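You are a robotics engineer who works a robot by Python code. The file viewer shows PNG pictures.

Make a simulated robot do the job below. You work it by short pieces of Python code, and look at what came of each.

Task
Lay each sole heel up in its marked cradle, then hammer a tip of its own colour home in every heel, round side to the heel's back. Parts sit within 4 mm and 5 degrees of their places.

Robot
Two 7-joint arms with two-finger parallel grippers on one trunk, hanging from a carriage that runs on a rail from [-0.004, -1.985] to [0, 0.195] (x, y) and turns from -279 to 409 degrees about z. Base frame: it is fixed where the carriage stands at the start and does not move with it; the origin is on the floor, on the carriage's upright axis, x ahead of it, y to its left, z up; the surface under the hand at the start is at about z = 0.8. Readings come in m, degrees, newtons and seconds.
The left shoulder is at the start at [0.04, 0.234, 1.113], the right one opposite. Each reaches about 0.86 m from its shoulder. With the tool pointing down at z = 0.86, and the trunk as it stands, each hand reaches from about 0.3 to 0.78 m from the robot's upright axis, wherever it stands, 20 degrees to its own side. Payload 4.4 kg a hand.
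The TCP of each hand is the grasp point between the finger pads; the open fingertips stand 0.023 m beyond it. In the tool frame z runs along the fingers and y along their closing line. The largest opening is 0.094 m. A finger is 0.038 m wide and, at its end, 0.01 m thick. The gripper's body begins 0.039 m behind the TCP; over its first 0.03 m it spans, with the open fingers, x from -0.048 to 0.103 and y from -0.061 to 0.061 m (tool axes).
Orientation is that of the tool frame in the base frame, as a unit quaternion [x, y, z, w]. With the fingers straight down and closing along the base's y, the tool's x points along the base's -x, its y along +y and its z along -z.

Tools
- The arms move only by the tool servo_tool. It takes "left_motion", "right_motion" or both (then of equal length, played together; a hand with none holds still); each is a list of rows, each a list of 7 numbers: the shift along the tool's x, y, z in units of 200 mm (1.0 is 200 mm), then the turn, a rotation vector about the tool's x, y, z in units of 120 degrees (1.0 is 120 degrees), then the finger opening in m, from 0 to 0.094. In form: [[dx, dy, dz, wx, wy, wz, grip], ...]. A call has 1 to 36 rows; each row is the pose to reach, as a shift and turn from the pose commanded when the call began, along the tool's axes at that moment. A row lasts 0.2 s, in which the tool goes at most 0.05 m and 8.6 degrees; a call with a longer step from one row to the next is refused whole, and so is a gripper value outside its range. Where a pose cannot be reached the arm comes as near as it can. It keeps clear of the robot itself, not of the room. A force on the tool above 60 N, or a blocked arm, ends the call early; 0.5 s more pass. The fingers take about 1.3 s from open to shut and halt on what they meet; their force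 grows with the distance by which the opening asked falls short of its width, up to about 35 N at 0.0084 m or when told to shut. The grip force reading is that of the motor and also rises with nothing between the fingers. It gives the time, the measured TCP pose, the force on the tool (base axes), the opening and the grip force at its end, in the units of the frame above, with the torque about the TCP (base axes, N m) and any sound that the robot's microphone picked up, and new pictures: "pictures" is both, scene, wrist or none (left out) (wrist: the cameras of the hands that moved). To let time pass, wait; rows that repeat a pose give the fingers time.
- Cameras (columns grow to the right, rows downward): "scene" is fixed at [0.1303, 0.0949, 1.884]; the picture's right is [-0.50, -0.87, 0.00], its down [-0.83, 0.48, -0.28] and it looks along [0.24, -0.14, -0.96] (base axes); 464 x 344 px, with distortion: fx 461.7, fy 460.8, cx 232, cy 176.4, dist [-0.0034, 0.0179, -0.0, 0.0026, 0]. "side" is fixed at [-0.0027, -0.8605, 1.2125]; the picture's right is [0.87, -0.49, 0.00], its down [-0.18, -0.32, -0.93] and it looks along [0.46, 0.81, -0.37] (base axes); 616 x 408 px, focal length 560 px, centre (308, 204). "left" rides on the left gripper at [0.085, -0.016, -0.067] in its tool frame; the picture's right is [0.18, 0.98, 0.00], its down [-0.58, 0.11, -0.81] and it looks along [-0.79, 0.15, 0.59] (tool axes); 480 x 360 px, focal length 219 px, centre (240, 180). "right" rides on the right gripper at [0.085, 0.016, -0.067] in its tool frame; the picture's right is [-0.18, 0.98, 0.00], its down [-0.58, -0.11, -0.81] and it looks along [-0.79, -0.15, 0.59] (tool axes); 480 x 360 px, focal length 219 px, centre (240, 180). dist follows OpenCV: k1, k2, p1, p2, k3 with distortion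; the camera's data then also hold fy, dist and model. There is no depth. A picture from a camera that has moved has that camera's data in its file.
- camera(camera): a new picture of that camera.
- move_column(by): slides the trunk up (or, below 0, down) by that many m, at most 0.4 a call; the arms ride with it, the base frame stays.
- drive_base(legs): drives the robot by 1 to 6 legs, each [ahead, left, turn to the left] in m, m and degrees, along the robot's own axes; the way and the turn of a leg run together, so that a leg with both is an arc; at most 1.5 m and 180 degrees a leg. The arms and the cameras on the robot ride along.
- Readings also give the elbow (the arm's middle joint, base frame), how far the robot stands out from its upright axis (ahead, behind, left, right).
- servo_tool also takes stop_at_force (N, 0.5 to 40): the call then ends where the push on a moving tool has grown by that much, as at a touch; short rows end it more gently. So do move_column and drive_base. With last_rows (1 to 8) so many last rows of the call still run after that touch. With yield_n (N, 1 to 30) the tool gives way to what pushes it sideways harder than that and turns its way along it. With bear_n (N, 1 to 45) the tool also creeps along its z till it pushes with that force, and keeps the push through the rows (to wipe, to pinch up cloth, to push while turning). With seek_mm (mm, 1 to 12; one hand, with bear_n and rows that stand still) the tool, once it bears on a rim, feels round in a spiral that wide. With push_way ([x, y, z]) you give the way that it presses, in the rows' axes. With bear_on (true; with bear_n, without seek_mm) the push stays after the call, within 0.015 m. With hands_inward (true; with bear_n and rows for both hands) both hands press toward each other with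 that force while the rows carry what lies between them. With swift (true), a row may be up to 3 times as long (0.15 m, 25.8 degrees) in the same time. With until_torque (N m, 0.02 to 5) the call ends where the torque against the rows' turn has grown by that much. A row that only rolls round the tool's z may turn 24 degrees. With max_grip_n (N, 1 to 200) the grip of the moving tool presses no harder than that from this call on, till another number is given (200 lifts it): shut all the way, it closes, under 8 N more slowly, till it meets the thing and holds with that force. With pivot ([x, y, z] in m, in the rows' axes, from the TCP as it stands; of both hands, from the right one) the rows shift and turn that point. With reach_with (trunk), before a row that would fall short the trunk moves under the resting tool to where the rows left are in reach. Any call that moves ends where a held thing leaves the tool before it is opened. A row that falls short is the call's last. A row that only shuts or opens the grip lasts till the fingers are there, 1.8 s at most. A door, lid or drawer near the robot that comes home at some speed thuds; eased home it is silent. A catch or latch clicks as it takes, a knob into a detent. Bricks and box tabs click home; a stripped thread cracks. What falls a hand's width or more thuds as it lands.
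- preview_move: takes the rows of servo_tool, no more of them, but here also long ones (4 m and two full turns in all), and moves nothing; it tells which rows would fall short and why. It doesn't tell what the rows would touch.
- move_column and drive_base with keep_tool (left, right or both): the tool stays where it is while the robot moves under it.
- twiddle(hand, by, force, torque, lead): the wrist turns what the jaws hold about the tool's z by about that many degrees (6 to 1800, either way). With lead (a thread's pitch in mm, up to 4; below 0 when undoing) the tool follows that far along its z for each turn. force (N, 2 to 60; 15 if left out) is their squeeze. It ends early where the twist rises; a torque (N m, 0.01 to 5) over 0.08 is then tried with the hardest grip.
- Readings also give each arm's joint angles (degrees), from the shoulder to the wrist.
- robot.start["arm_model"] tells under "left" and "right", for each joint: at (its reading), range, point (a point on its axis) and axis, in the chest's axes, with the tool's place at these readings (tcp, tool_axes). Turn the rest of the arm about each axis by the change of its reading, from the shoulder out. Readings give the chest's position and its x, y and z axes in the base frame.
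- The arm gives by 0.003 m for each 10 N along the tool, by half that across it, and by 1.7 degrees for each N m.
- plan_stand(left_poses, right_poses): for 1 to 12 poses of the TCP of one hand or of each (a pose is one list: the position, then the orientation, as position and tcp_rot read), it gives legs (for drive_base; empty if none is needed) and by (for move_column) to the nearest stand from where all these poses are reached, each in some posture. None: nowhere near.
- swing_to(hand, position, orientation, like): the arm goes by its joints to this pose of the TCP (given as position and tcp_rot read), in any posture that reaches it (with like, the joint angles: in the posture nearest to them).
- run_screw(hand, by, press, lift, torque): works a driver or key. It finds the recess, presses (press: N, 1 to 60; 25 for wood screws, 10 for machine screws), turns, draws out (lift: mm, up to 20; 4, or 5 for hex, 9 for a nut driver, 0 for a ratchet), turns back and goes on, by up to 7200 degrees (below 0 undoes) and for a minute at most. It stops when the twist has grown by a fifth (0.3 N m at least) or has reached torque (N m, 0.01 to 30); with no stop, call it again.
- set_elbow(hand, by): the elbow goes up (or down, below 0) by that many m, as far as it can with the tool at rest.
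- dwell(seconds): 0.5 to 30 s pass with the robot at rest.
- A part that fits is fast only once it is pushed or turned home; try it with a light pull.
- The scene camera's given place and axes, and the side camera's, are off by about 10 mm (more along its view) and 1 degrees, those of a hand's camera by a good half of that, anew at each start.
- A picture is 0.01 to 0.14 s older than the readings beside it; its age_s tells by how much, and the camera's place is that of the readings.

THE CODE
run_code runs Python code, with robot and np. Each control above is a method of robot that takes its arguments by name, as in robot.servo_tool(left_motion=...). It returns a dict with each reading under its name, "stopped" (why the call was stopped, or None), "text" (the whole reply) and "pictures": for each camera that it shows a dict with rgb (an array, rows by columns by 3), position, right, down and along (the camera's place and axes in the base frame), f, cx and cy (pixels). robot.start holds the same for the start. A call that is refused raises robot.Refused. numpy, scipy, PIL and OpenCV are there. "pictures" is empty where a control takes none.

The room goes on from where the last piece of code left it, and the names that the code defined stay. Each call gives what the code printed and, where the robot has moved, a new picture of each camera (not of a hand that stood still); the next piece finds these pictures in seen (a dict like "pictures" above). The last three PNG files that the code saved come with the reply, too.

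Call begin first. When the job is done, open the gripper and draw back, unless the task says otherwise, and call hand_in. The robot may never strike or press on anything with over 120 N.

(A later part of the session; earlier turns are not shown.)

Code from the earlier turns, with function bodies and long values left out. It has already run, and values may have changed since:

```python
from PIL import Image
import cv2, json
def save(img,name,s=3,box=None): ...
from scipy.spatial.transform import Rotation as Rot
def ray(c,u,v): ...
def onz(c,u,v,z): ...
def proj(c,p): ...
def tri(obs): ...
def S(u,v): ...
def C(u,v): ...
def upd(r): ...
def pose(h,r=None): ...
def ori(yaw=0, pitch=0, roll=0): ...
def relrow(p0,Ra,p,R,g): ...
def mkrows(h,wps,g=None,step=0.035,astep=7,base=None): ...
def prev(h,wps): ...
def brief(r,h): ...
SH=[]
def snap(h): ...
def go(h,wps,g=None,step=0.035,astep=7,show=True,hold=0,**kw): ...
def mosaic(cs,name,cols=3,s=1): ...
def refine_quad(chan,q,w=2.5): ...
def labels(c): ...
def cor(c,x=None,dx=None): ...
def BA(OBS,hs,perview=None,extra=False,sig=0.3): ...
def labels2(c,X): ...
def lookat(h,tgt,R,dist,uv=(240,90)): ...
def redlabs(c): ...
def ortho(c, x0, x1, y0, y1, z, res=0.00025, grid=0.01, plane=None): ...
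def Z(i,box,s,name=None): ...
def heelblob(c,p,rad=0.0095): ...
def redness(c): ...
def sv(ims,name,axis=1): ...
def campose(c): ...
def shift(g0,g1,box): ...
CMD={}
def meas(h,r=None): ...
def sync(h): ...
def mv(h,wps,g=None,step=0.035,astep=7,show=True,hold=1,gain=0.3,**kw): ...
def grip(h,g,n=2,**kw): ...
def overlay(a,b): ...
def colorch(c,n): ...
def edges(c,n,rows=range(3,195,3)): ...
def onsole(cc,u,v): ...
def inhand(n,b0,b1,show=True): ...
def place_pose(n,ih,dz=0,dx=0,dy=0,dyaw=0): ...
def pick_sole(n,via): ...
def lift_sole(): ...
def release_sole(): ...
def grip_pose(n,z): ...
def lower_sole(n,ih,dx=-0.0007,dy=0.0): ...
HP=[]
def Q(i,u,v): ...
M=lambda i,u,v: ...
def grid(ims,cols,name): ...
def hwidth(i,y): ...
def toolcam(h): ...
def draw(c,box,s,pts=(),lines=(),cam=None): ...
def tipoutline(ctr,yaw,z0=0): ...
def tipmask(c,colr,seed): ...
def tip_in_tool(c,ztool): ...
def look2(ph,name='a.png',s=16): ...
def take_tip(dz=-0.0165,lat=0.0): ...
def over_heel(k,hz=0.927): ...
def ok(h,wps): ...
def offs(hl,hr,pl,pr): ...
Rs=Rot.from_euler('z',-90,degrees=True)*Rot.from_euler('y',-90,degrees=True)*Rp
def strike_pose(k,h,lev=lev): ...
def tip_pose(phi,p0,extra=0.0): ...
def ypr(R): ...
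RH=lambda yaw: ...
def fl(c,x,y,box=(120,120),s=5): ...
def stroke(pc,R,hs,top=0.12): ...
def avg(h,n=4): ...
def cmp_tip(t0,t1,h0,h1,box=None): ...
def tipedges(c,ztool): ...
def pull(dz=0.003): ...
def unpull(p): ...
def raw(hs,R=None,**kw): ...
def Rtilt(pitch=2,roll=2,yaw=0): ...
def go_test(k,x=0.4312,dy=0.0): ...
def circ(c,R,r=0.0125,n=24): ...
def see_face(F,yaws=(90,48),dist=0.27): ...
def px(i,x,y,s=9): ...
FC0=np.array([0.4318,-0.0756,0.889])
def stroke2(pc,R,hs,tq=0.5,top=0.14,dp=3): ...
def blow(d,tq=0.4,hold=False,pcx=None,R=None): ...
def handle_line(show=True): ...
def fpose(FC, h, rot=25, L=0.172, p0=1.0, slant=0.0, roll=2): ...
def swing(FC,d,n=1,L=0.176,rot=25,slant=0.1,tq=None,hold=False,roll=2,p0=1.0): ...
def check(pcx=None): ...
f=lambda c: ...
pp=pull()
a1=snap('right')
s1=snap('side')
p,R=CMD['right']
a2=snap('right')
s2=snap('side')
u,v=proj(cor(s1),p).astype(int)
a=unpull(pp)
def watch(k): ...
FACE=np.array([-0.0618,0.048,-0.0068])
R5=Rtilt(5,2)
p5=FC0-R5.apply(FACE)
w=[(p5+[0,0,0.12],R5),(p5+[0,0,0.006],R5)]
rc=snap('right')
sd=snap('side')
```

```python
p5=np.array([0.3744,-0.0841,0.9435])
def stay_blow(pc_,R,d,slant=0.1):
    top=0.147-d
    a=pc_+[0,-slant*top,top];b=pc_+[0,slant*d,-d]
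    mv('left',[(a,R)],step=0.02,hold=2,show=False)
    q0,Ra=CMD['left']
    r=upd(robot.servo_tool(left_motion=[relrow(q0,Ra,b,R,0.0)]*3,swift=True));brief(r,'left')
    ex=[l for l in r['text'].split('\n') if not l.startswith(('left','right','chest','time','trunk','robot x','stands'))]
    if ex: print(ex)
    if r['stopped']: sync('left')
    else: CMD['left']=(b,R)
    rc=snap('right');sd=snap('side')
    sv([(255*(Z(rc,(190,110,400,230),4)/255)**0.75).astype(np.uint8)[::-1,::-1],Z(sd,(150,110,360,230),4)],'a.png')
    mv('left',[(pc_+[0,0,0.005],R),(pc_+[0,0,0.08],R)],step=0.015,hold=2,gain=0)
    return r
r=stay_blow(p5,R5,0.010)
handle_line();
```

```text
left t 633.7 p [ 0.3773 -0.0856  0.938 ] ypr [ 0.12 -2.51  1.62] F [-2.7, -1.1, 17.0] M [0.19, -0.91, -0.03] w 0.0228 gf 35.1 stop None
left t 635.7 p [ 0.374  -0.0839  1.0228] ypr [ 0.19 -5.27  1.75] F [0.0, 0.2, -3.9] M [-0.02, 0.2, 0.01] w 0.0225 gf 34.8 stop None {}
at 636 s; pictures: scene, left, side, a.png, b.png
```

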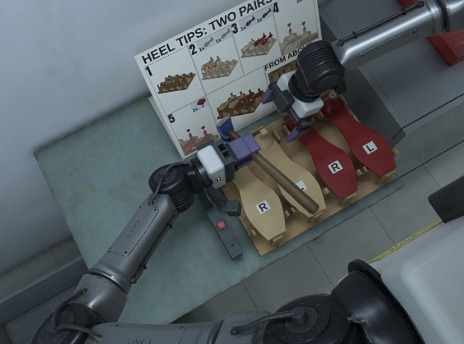

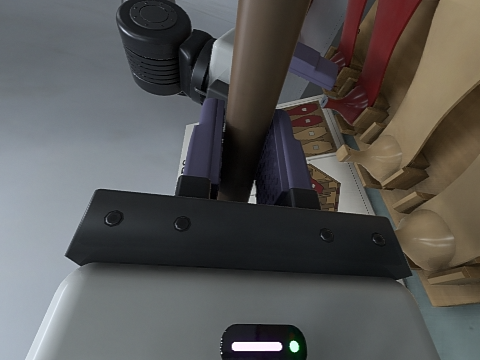

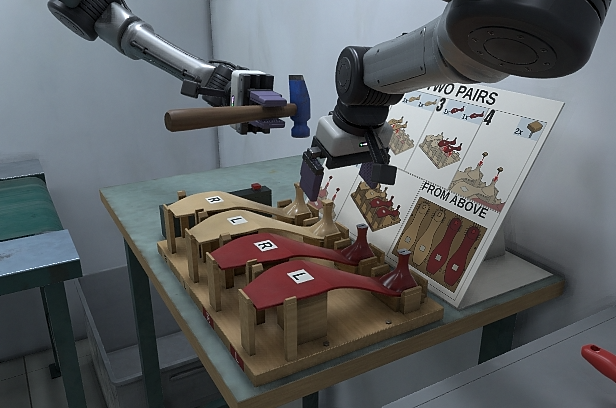

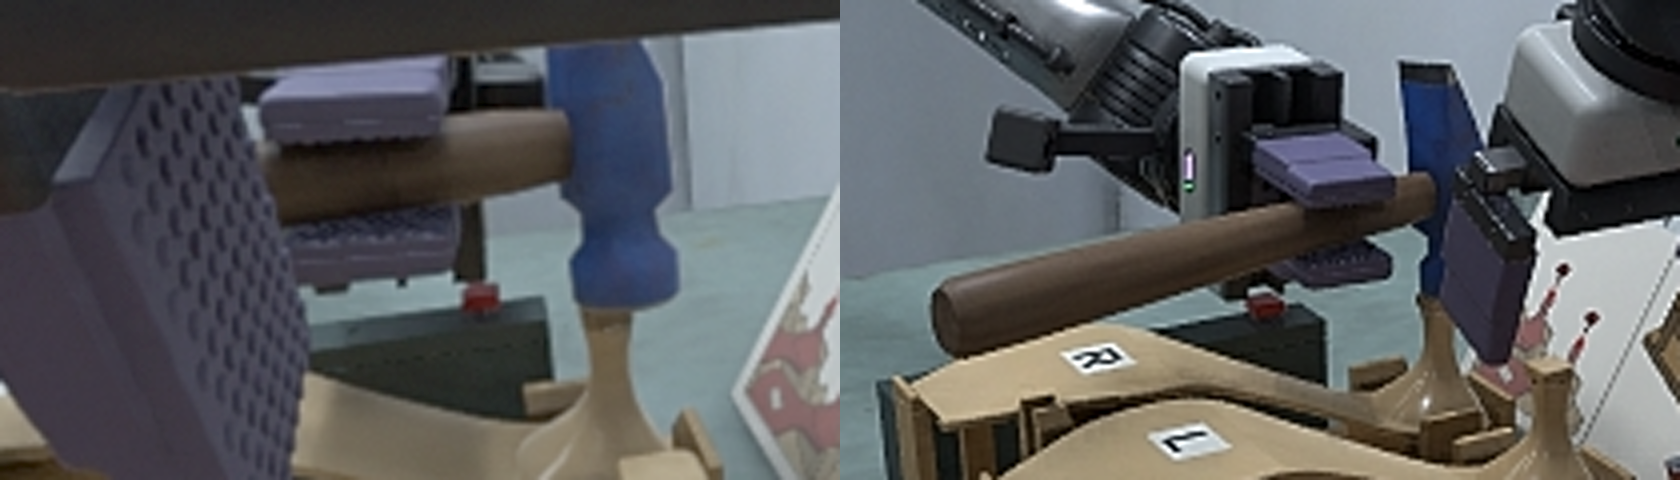

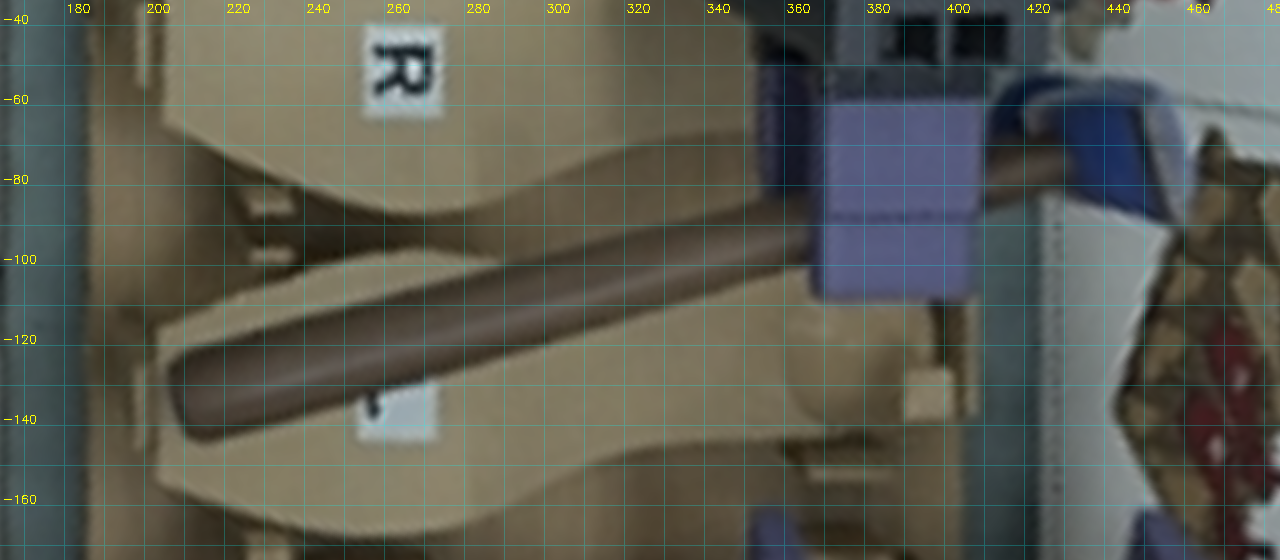

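```python
rs=[c for c in SH if c['h']=='right'][-2:];rn=snap('right')
def vert(c,y=-0.0756-0.007,x0=0.412,x1=0.452,z0=0.866,z1=0.906,res=0.00007):
    cc=cor(c);xs=np.arange(x0,x1,res);zs=np.arange(z1,z0,-res);Xg,Zg=np.meshgrid(xs,zs)
    uv=proj(cc,np.stack([Xg,0*Xg+y,Zg],-1).reshape(-1,3)).reshape(*Xg.shape,2).astype(np.float32)
    im=cv2.remap(c['rgb'],uv[...,0],uv[...,1],cv2.INTER_CUBIC);im=(255*(im/255)**0.7).astype(np.uint8)
    for z in np.arange(np.ceil(z0/0.005)*0.005,z1,0.005):
        v=int((z1-z)/res);cv2.line(im,(0,v),(60,v),(255,255,0),1);cv2.putText(im,'%d'%round(z*1000),(62,v+4),0,0.45,(255,255,0),1)
    return im
sv([vert(c) for c in rs+[rn]],'a.png')
```

```text
at 636 s; pictures: a.png
```

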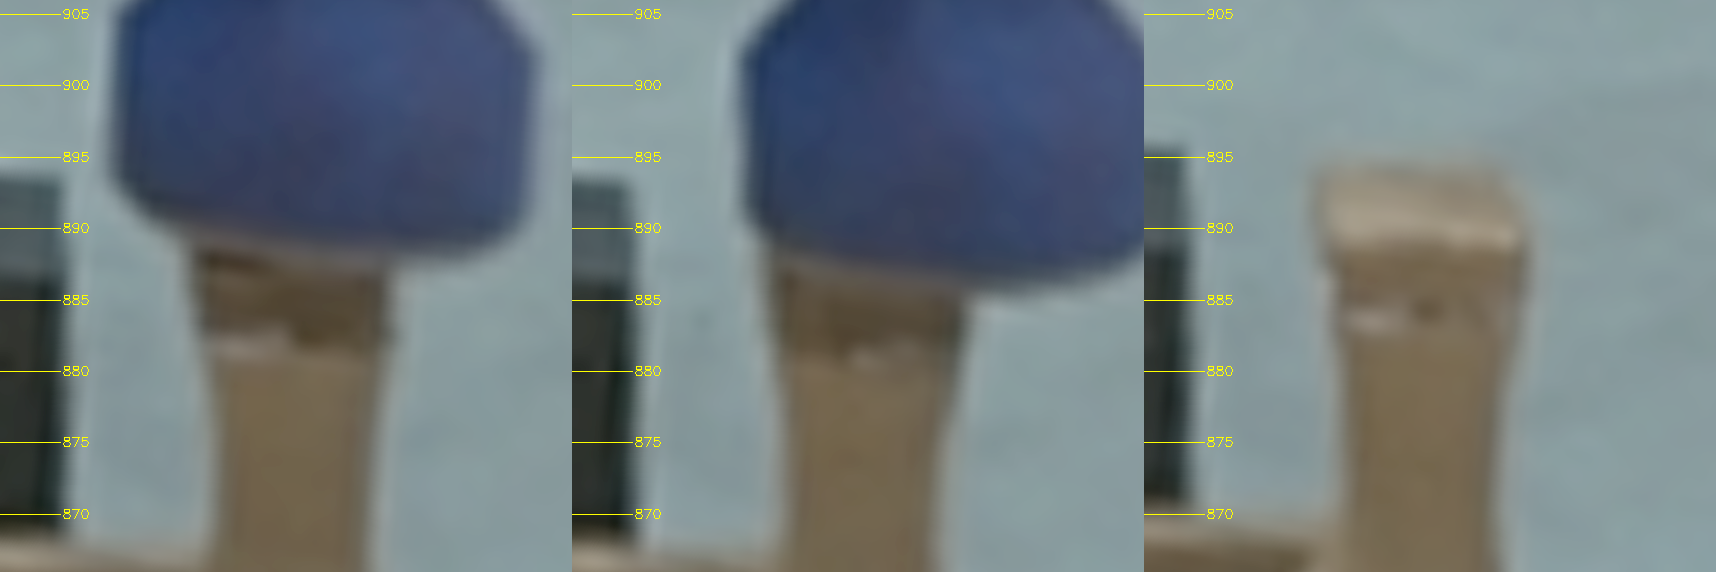

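```python
FACE=np.array([-0.0615,0.048,-0.0085]);HY=15.0
HO=(np.array([0.345,0.115,0.94]),Rs)
w=[([0.365,0.0,1.03],Rs),([0.35,0.115,1.02],Rs),HO]
if ok('left',w): mv('left',w,step=0.02,astep=4,hold=2)
lp,lR=meas('left');F=lp+lR.apply(FACE);print(F)
w=[([0.42,-0.15,1.05],ori(60,-8)),([0.41,-0.02,1.10],ori(HY)),(F+[0,0,0.20],ori(HY))]
print(ok('right',w+[(F+[0,0,0.072],ori(HY))]))
handle_line();
```

```text
left t 639.4 p [0.3436 0.1154 0.9378] ypr [ 0.24 -0.46 -0.15] F [-0.3, 0.0, -4.9] M [-0.02, 0.23, 0.01] w 0.0225 gf 34.6 stop None {}
[0.4047 0.124  0.8893]
right hand would fall short: row 3, 4 (row 3: joint 2 at its end (1 is at the shoulder); short by 0.057 m and 0.0 degrees; no clear posture reaches the last pose from here; it does with the tool turned by [26.0, -15.0, 0.0] degrees about the base axes; with reach_with the robot looks for a place from which the rows are in reach)
False
at 639 s; pictures: scene, left, side, b.png
```

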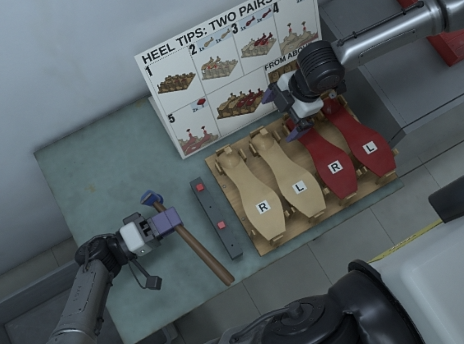

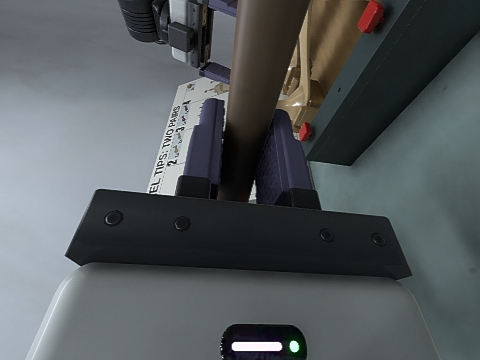

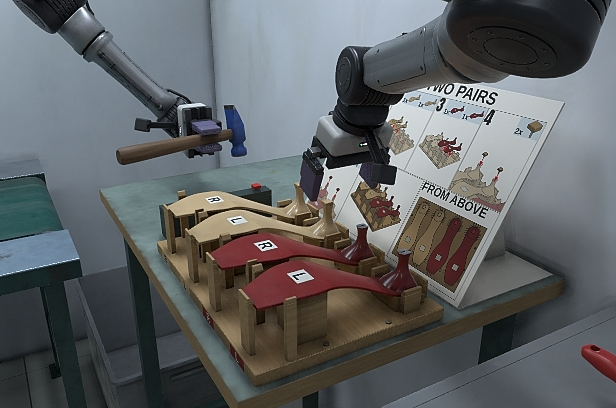

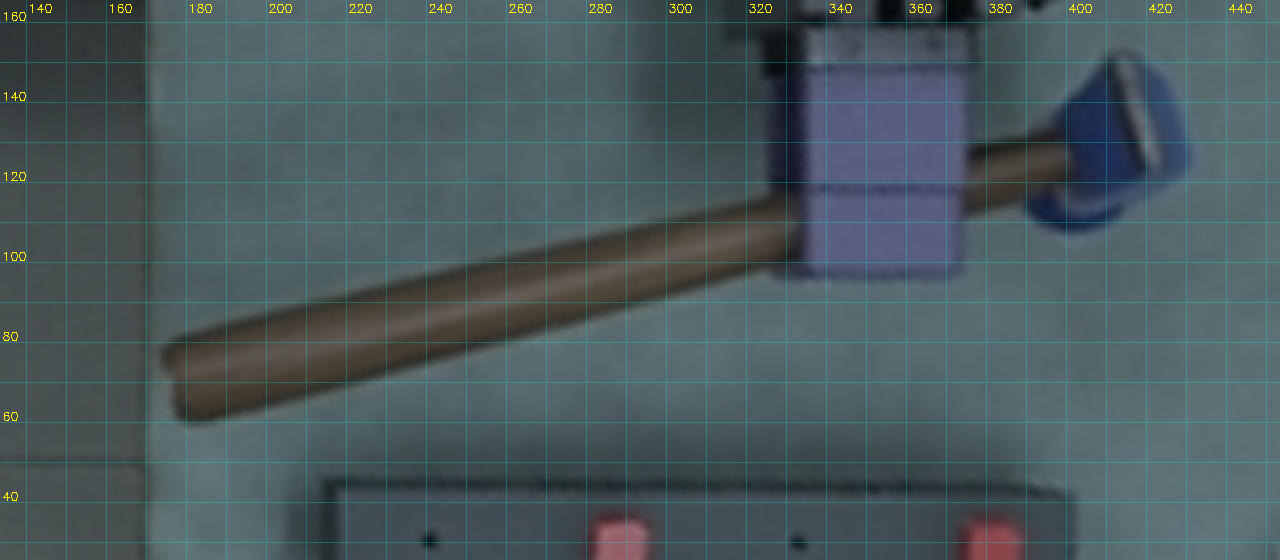

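```python
w=[([0.42,-0.21,1.02],ori(75,-12)),([0.40,-0.19,1.08],ori(HY))]
if ok('right',w): mv('right',w,g=0.06,step=0.025,hold=2)
r=upd(robot.drive_base(legs=[[0,0.14,0]],keep_tool='left'));print(r['text'])
sync('left');sync('right')
lp,lR=meas('left');F=lp+lR.apply(FACE);print(F)
w=[([0.40,0.05,1.10],ori(HY)),(F+[0,0,0.20],ori(HY))]
print(ok('right',w+[(F+[0,0,0.072],ori(HY))]))
```

```text
right t 642.6 p [ 0.4    -0.1909  1.0796] ypr [15.1   0.07 -0.09] F [-0.2, -0.1, 0.7] M [-0.02, -0.01, -0.03] w 0.0607 gf 0.1 stop None {}
time: 645.8
left_position: [0.3433, 0.115, 0.9395]
left_tcp_rot: [0.005, -0.706, 0.708, 0.0]
left_ft_force: [0.6, -0.1, -4.5]
left_moment: [-0.05, 0.22, -0.03]
left_grip_width: 0.0225
left_grip_force: 34.9
left_joint angles: [24.9, 52.0, -74.9, 90.7, -11.3, 52.6, 134.2]
left_elbow: [0.1568, 0.4504, 1.1411]
right_position: [0.401, -0.0518, 1.0794]
right_tcp_rot: [-0.132, 0.991, 0.0, -0.001]
right_ft_force: [-0.5, -0.1, 0.0]
right_moment: [0.01, 0.03, 0.02]
right_grip_width: 0.0607
right_grip_force: 0.1
right_joint angles: [68.4, 17.3, -87.9, 110.0, 69.2, -92.9, 76.6]
right_elbow: [0.3783, -0.3759, 1.236]
trunk travel left (down, up): [-0.508, 0.262]
robot x, y, heading: [0.0016, -0.063, -0.3]
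stands out: [0.47, 0.094, 0.588, 0.372]
chest position: [0.0005, -0.0614, 1.3704]
chest axes: [[1.0, -0.0002, -0.0002], [0.0002, 1.0, 0.0001], [0.0002, -0.0001, 1.0]]
[0.4047 0.1235 0.8904]
True
at 646 s; pictures: scene, right, side
```

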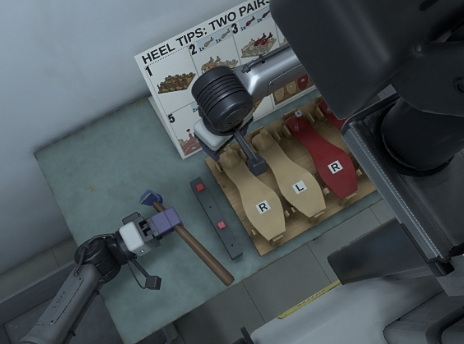

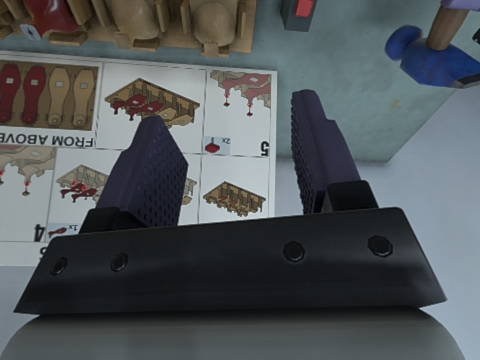

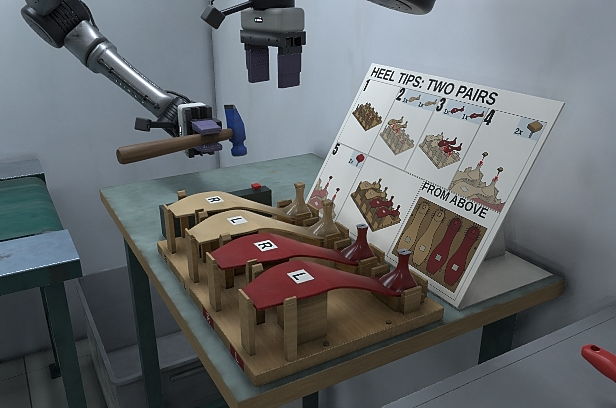

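```python
HC=F+[0,0.004,0.05]
cs=[]
for R_,dist,uv in ((ori(HY+80,-25),0.21,(245,120)),(ori(HY+40,-10),0.22,(245,110)),(ori(HY,0),0.22,(228,100))):
    v=lookat('right',HC,R_,dist,uv);print(v[0])
    if v[0][2]<1.0 and np.linalg.norm((v[0]-HC)[:2])<0.10: print('too near');continue
    if ok('right',[v]): mv('right',[v],g=0.094,step=0.025,hold=3);cs.append(snap('right'))
ims=[];BX=[]
for c in cs:
    u,v=proj(cor(c),HC).astype(int);box=np.array([u-50,v-70,u+50,v+70]);BX.append(box);print(box)
    ims.append((255*(draw(c,box,6,[F,F+[0,0,0.1]],[circ(F,lR,0.015),[F,F+[0,0,0.1]]])/255)**0.7).astype(np.uint8))
sv(ims,'a.png')
```

```text
[0.4079 0.0461 1.0104]
right t 649.0 p [0.4075 0.0459 1.0116] ypr [ 95.02 -24.79  -0.07] F [-0.1, -0.1, 0.2] M [0.02, 0.01, -0.03] w 0.0939 gf 0.0 stop None {}
[0.3663 0.0789 1.0425]
right t 651.1 p [0.3647 0.0788 1.0423] ypr [ 55.   -10.18  -0.1 ] F [0.2, -0.4, 0.6] M [-0.02, 0.02, 0.0] w 0.0939 gf 0.0 stop None {}
[0.3684 0.1364 1.0566]
right t 653.0 p [0.3676 0.1355 1.0554] ypr [15.19  0.13 -0.17] F [-0.3, 0.5, -0.5] M [0.01, 0.0, -0.01] w 0.0939 gf 0.1 stop None {}
[189  43 289 183]
[189  35 289 175]
[173  25 273 165]
at 653 s; pictures: scene, right, side, a.png
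```

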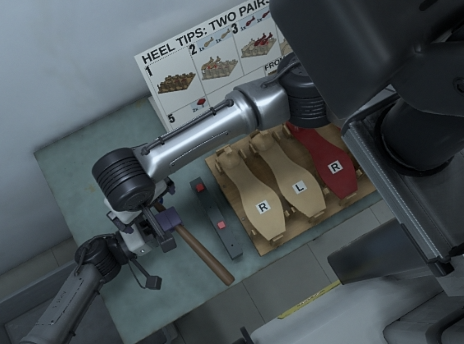

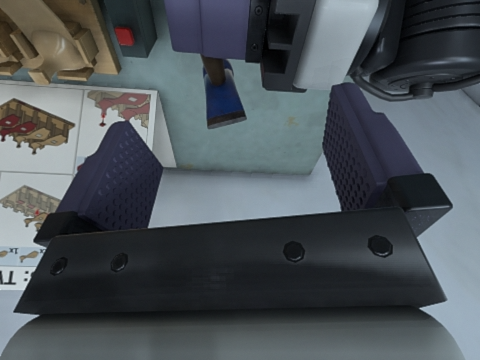

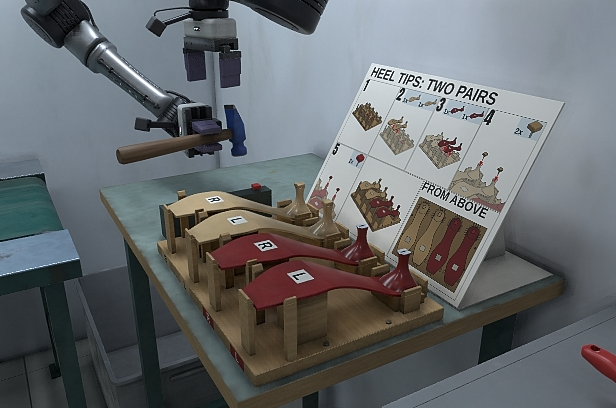

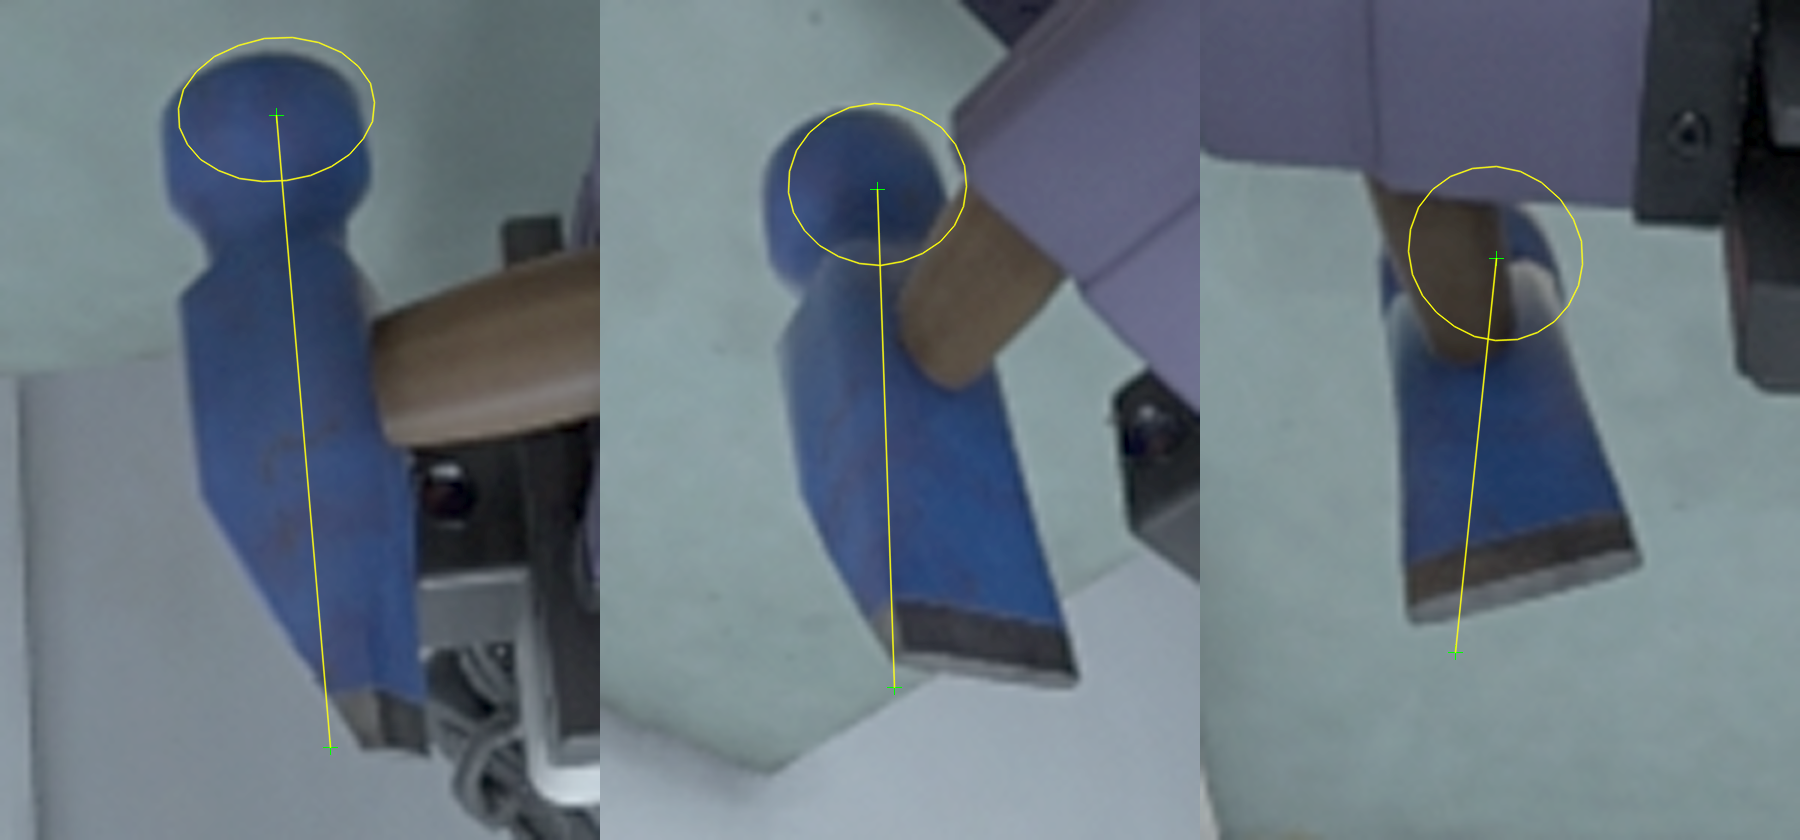

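```python
def px(i,x,y,s=6): return (cor(cs[i]),BX[i][0]+(x+0.5)/s-0.5,BX[i][1]+(y+0.5)/s-0.5)
A,e1=tri([px(0,372,747),px(1,297,660),px(2,211,615)]);B,e2=tri([px(0,428,753),px(1,478,682),px(2,440,557)])
C,e3=tri([px(0,266,150),px(1,258,205),px(2,270,285)])
print(A,e1,B,e2,C,e3);d=B-A;print('pein len',np.linalg.norm(d),'yaw',np.degrees(np.arctan2(-d[0],d[1])),'roll',np.degrees(np.arcsin(d[2]/np.linalg.norm(d))))
M=(A+B)/2;Q=Rot.from_euler('z',HY,degrees=True);print(Q.inv().apply(M-C),lp)
D,e4=tri([px(0,200,495),px(1,200,490)]);E,e5=tri([px(0,180,297),px(1,180,345)]);print(D,e4,E,e5,Q.inv().apply(D-E),Q.inv().apply(D-C))
```

```text
[0.3984 0.1183 0.9919] [0.6, 0.17, 0.59] [0.3907 0.1459 0.9869] [0.11, 0.17, 0.08] [0.4057 0.1197 0.8984] [1.06, 0.94, 0.13]
pein len 0.029149704052086476 yaw 15.70207749939324 roll -9.927466990682742
[-0.0076  0.0149  0.091 ] [0.3435 0.1148 0.9388]
[0.4184 0.118  0.9524] [1.73, 1.73] [0.419  0.1144 0.924 ] [1.49, 1.49] [0.0003 0.0036 0.0284] [ 0.0119 -0.0049  0.054 ]
at 653 s; pictures: none, as the robot has not moved
```

```python
HY=15.5;Qz=Rot.from_euler('z',HY,degrees=True)
Qh=Qz*Rot.from_euler('x',-9.7,degrees=True)   # hammer frame: x to the head, z up the head
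Fw=C-Qh.apply([0,0,0.008])
HAM_L=(lR.inv().apply(Fw-lp),lR.inv()*Qh);print(HAM_L[0])
def left_for(Fpos,Q):
    R=Q*HAM_L[1].inv();return Fpos-R.apply(HAM_L[0]),R
Fg=np.array([0.405,0.125,0.885])
mv('right',[([0.385,0.125,1.08],ori(HY))],g=0.05,step=0.02)
w=[left_for(Fg,Qz)]
if ok('left',w): mv('left',w,step=0.01,astep=2,hold=3)
lp,lR=meas('left');Fg=lp+lR.apply(HAM_L[0]);print(Fg)
G=Fg+Qz.apply([-0.004,0,0.072])
w=[(G+[0,0,0.10],ori(HY)),(G+[0,0,0.06],ori(HY))]
print(ok('right',w+[(G,ori(HY))]))
mv('right',w,step=0.01,hold=3)
rc=snap('right');sd=snap('side')
pe=[Fg+Qz.apply([-0.0076,s*0.0146,0.0995]) for s in(-1,1)]
sv([draw(rc,np.array([140,20,330,210]),4,pe+[CMD['right'][0]]),Z(sd,(150,20,340,210),4)],'a.png')
```

```text
[-0.0629  0.0479 -0.0034]
right t 654.1 p [0.3849 0.1252 1.0802] ypr [15.54  0.   -0.06] F [-0.4, 0.1, -0.3] M [0.02, -0.01, 0.0] w 0.0817 gf 0.0 stop None {}
left t 656.2 p [0.3438 0.1144 0.9356] ypr [ 0.52 -3.05  9.23] F [0.4, 0.5, -4.0] M [-0.04, 0.2, -0.06] w 0.0225 gf 35.3 stop None {}
[0.404  0.1259 0.8856]
True
right t 658.6 p [0.4006 0.1248 1.0182] ypr [15.62 -0.16  0.2 ] F [-0.5, 0.0, -0.6] M [0.0, -0.01, -0.01] w 0.0519 gf 0.0 stop None {}
at 659 s; pictures: scene, right, left, side, a.png
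```

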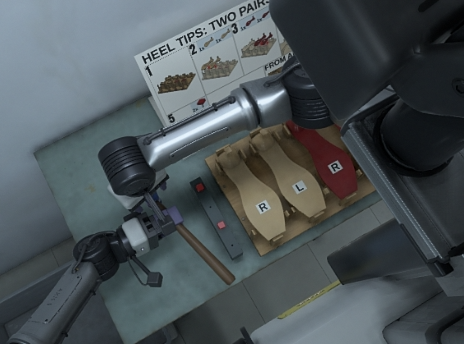

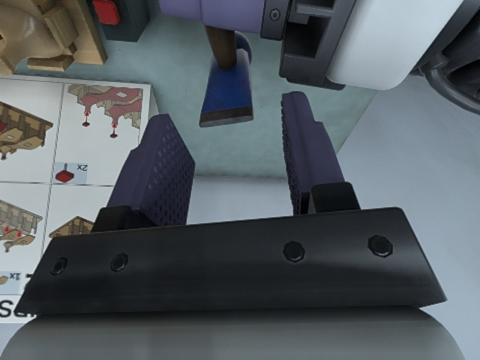

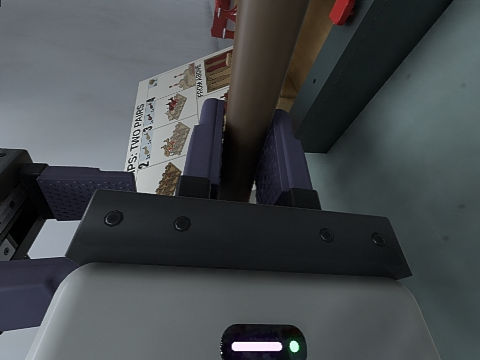

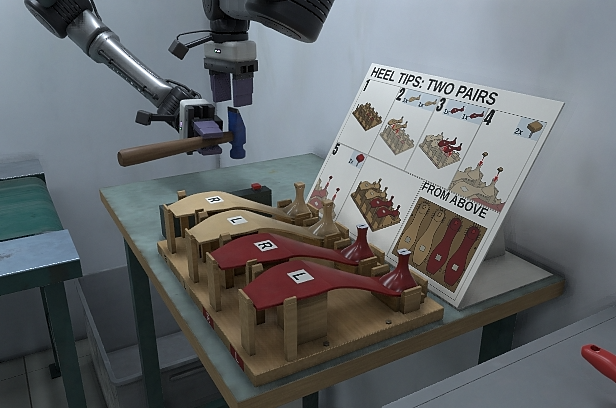

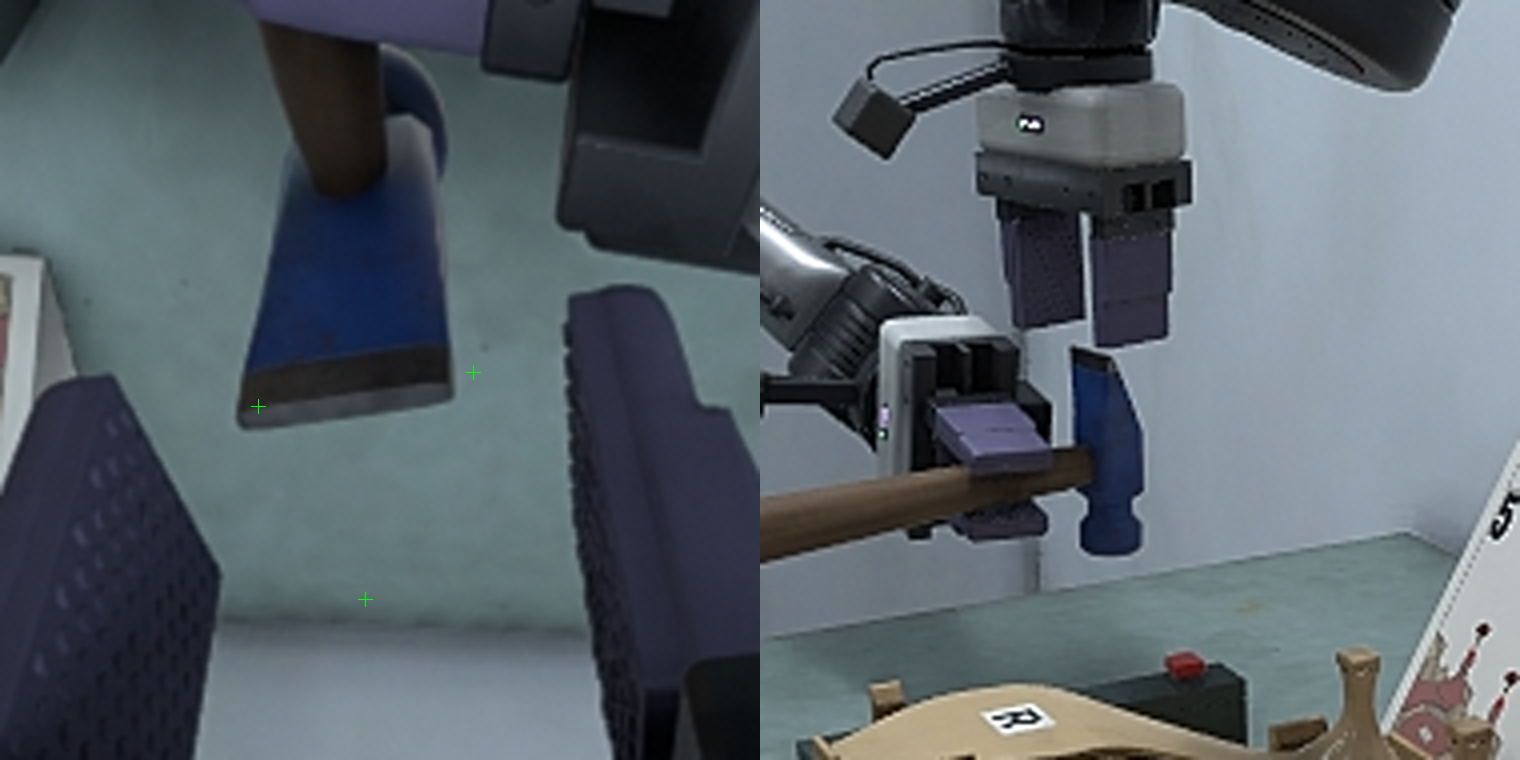

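```python
G=G+Qz.apply([0.001,-0.0024,0.001])
r=mv('right',[(G+[0,0,0.055],ori(HY)),(G+[0,0,0.02],ori(HY))],step=0.004,stop_at_force=4,hold=2,gain=0)
rc=snap('right');sd=snap('side');lc=snap('left')
p,R=CMD['right']
sv([draw(rc,np.array([140,50,330,240]),4,[p,p+R.apply([0,0,0.02]),p+R.apply([0,0,0.06])]),Z(sd,(150,20,340,210),4)],'a.png')
```

```text
right t 661.2 p [0.4014 0.123  0.9907] ypr [15.55  0.02  0.19] F [0.5, 0.1, -0.6] M [-0.04, -0.01, 0.01] w 0.0514 gf 0.2 stop stopped in row 10 (right hand): the force on the tool changed by as much as was asked (hand on the other arm); the commanded pose now lies on the row's line, as far along as the tool got {}
at 661 s; pictures: scene, right, side, a.png
```

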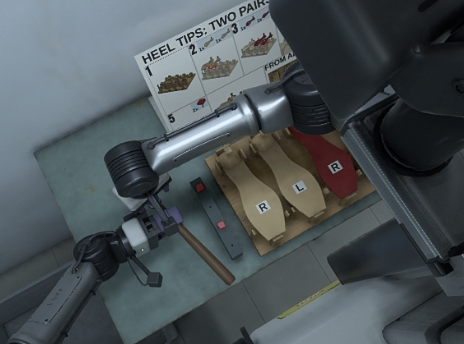

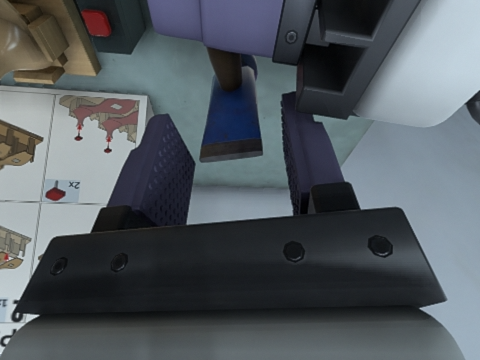

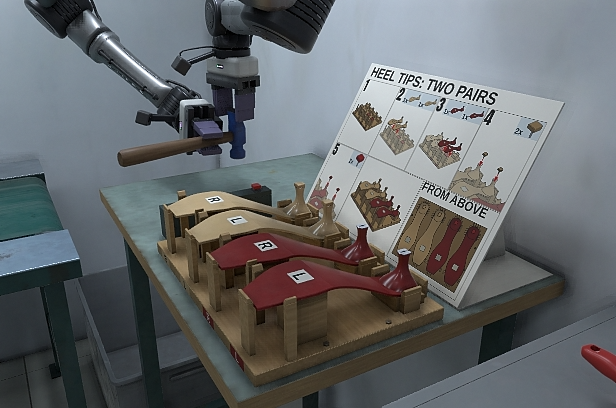

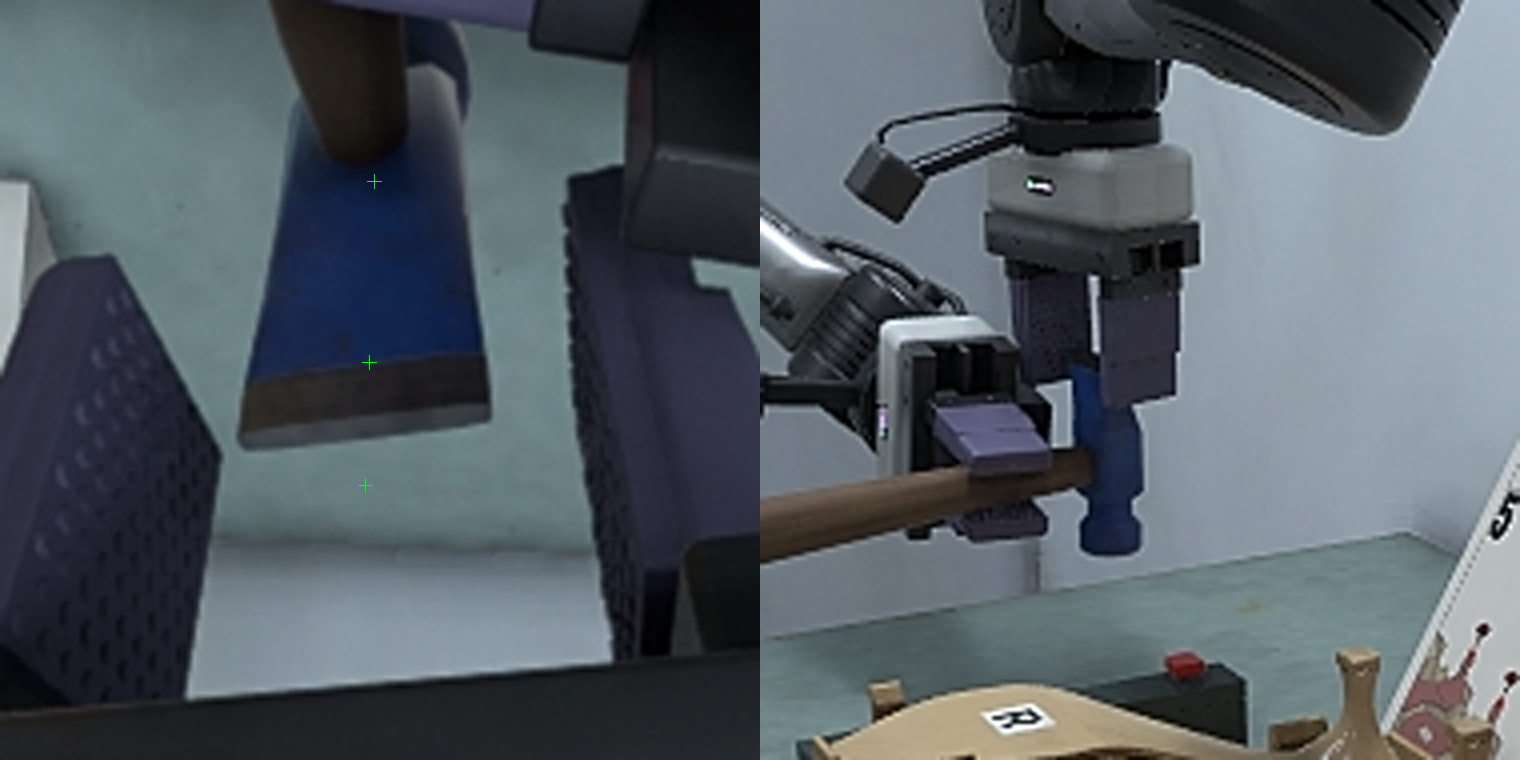

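```python
p,R=CMD['right']
mv('right',[(p+[0,0,0.008],R)],step=0.003,hold=1,gain=0)
G=G+Qz.apply([0.006,0,0])
grip('right',0.038)
mv('right',[(G+[0,0,0.040],ori(HY))],step=0.003,hold=2,gain=0)
r=mv('right',[(G+[0,0,0.012],ori(HY))],step=0.002,stop_at_force=2.5,hold=2,gain=0)
rc=snap('right');sd=snap('side');lc=snap('left')
p,R=CMD['right']
sv([draw(rc,np.array([140,50,330,240]),4,[p,p+R.apply([0,0,0.02]),p+R.apply([0,0,0.06])]),Z(sd,(150,20,340,210),4)],'a.png')
```

```text
right t 662.3 p [0.402  0.1233 0.9988] ypr [15.61 -0.01  0.25] F [0.7, -0.5, -0.2] M [0.01, 0.02, -0.02] w 0.0514 gf 0.0 stop None {}
right t 664.5 p [0.4018 0.123  0.9975] ypr [15.51  0.08  0.24] F [-0.2, 1.2, -0.1] M [0.0, -0.06, 0.01] w 0.0378 gf 0.0 stop None
right t 665.6 p [0.4079 0.1245 0.9972] ypr [15.59  0.04  0.18] F [0.2, 0.4, -0.2] M [-0.01, -0.02, 0.02] w 0.0378 gf 0.0 stop None {}
right t 669.0 p [0.407  0.1234 0.9707] ypr [15.59  0.05  0.13] F [-0.6, 0.3, -0.3] M [0.02, 0.01, -0.02] w 0.0378 gf 0.0 stop None {}
at 669 s; pictures: scene, right, side, a.png
```

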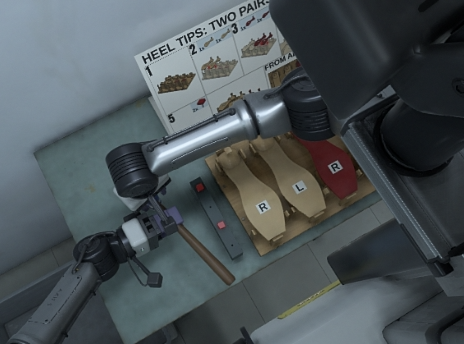

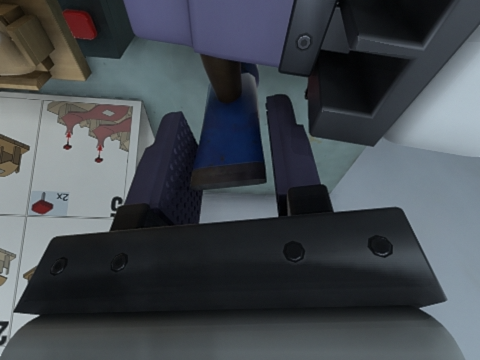

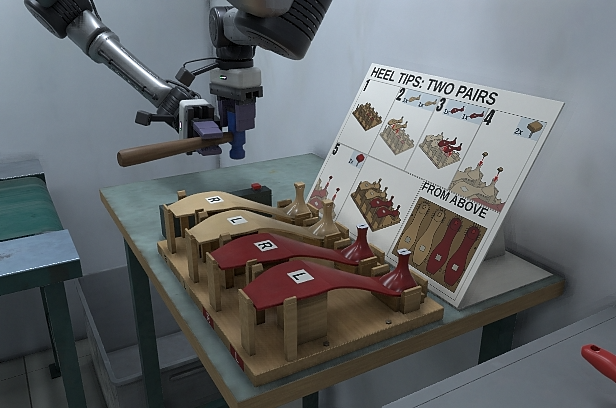

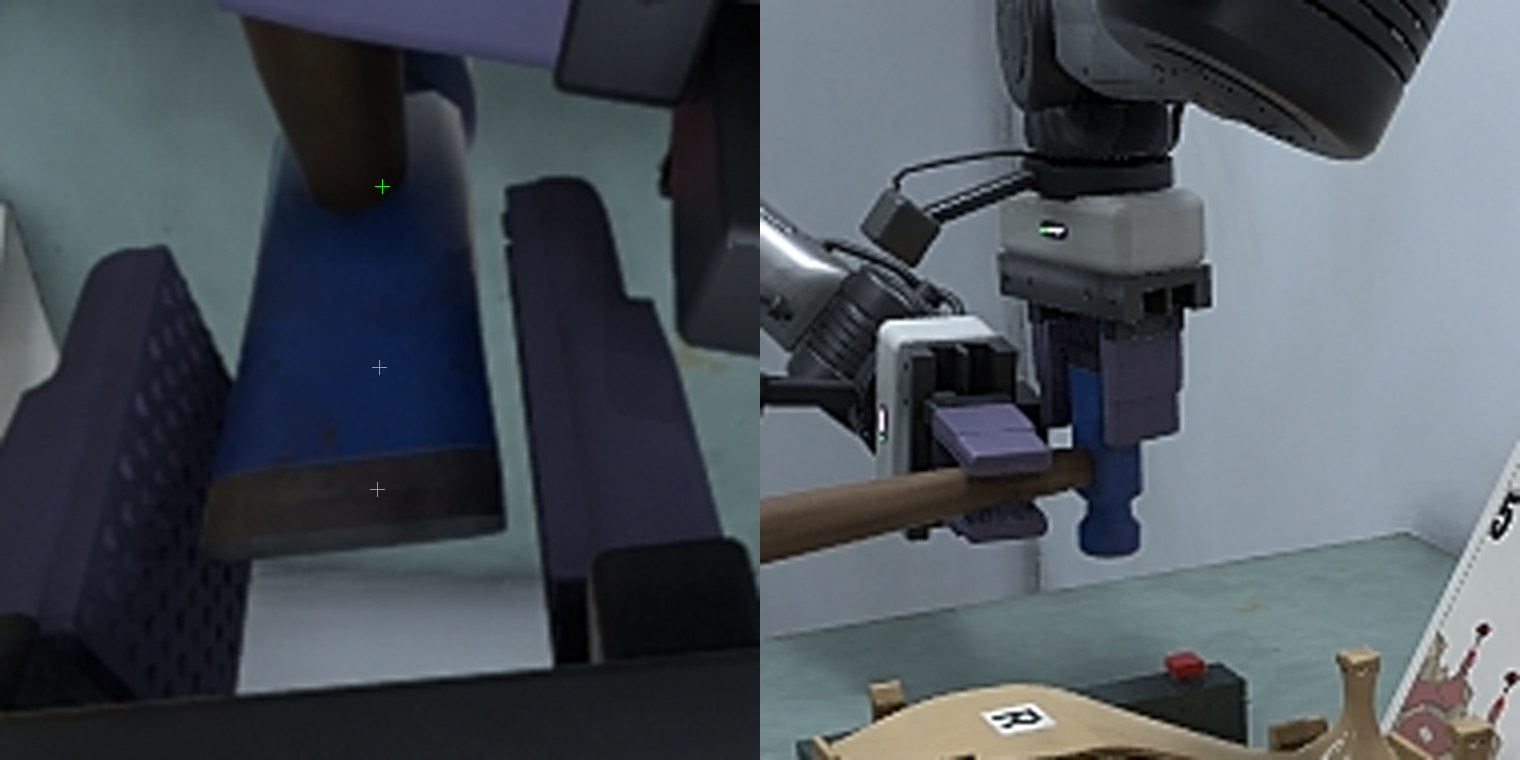

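```python
G=G+Qz.apply([-0.002,-0.0005,0.001])
r=mv('right',[(G+[0,0,0.011],ori(HY)),(G,ori(HY))],step=0.0015,stop_at_force=2.5,hold=2,gain=0)
if not r['stopped']:
    r=grip('right',0.0,max_grip_n=200);brief(r,'left')
rc=snap('right');sd=snap('side');lc=snap('left')
p,R=CMD['right']
sv([draw(rc,np.array([140,50,330,240]),4,[p,p+R.apply([0,0,0.02]),p+R.apply([0,0,0.06])]),Z(sd,(150,20,340,210),4)],'a.png')
```

```text
right t 671.6 p [0.4055 0.1227 0.9593] ypr [15.58 -0.02  0.23] F [-0.1, 0.2, 0.3] M [-0.02, 0.02, -0.02] w 0.0378 gf 0.1 stop None {}
right t 672.6 p [0.4073 0.1235 0.9589] ypr [15.63  0.36 -0.07] F [0.1, 1.1, 0.1] M [0.01, -0.02, -0.01] w 0.0295 gf 35.1 stop None
left t 672.6 p [0.3433 0.1127 0.9346] ypr [ 0.41 -3.06  9.17] F [-0.8, -0.5, -4.4] M [-0.01, 0.21, -0.01] w 0.0225 gf 35.6 stop None
at 673 s; pictures: scene, right, side, a.png
```

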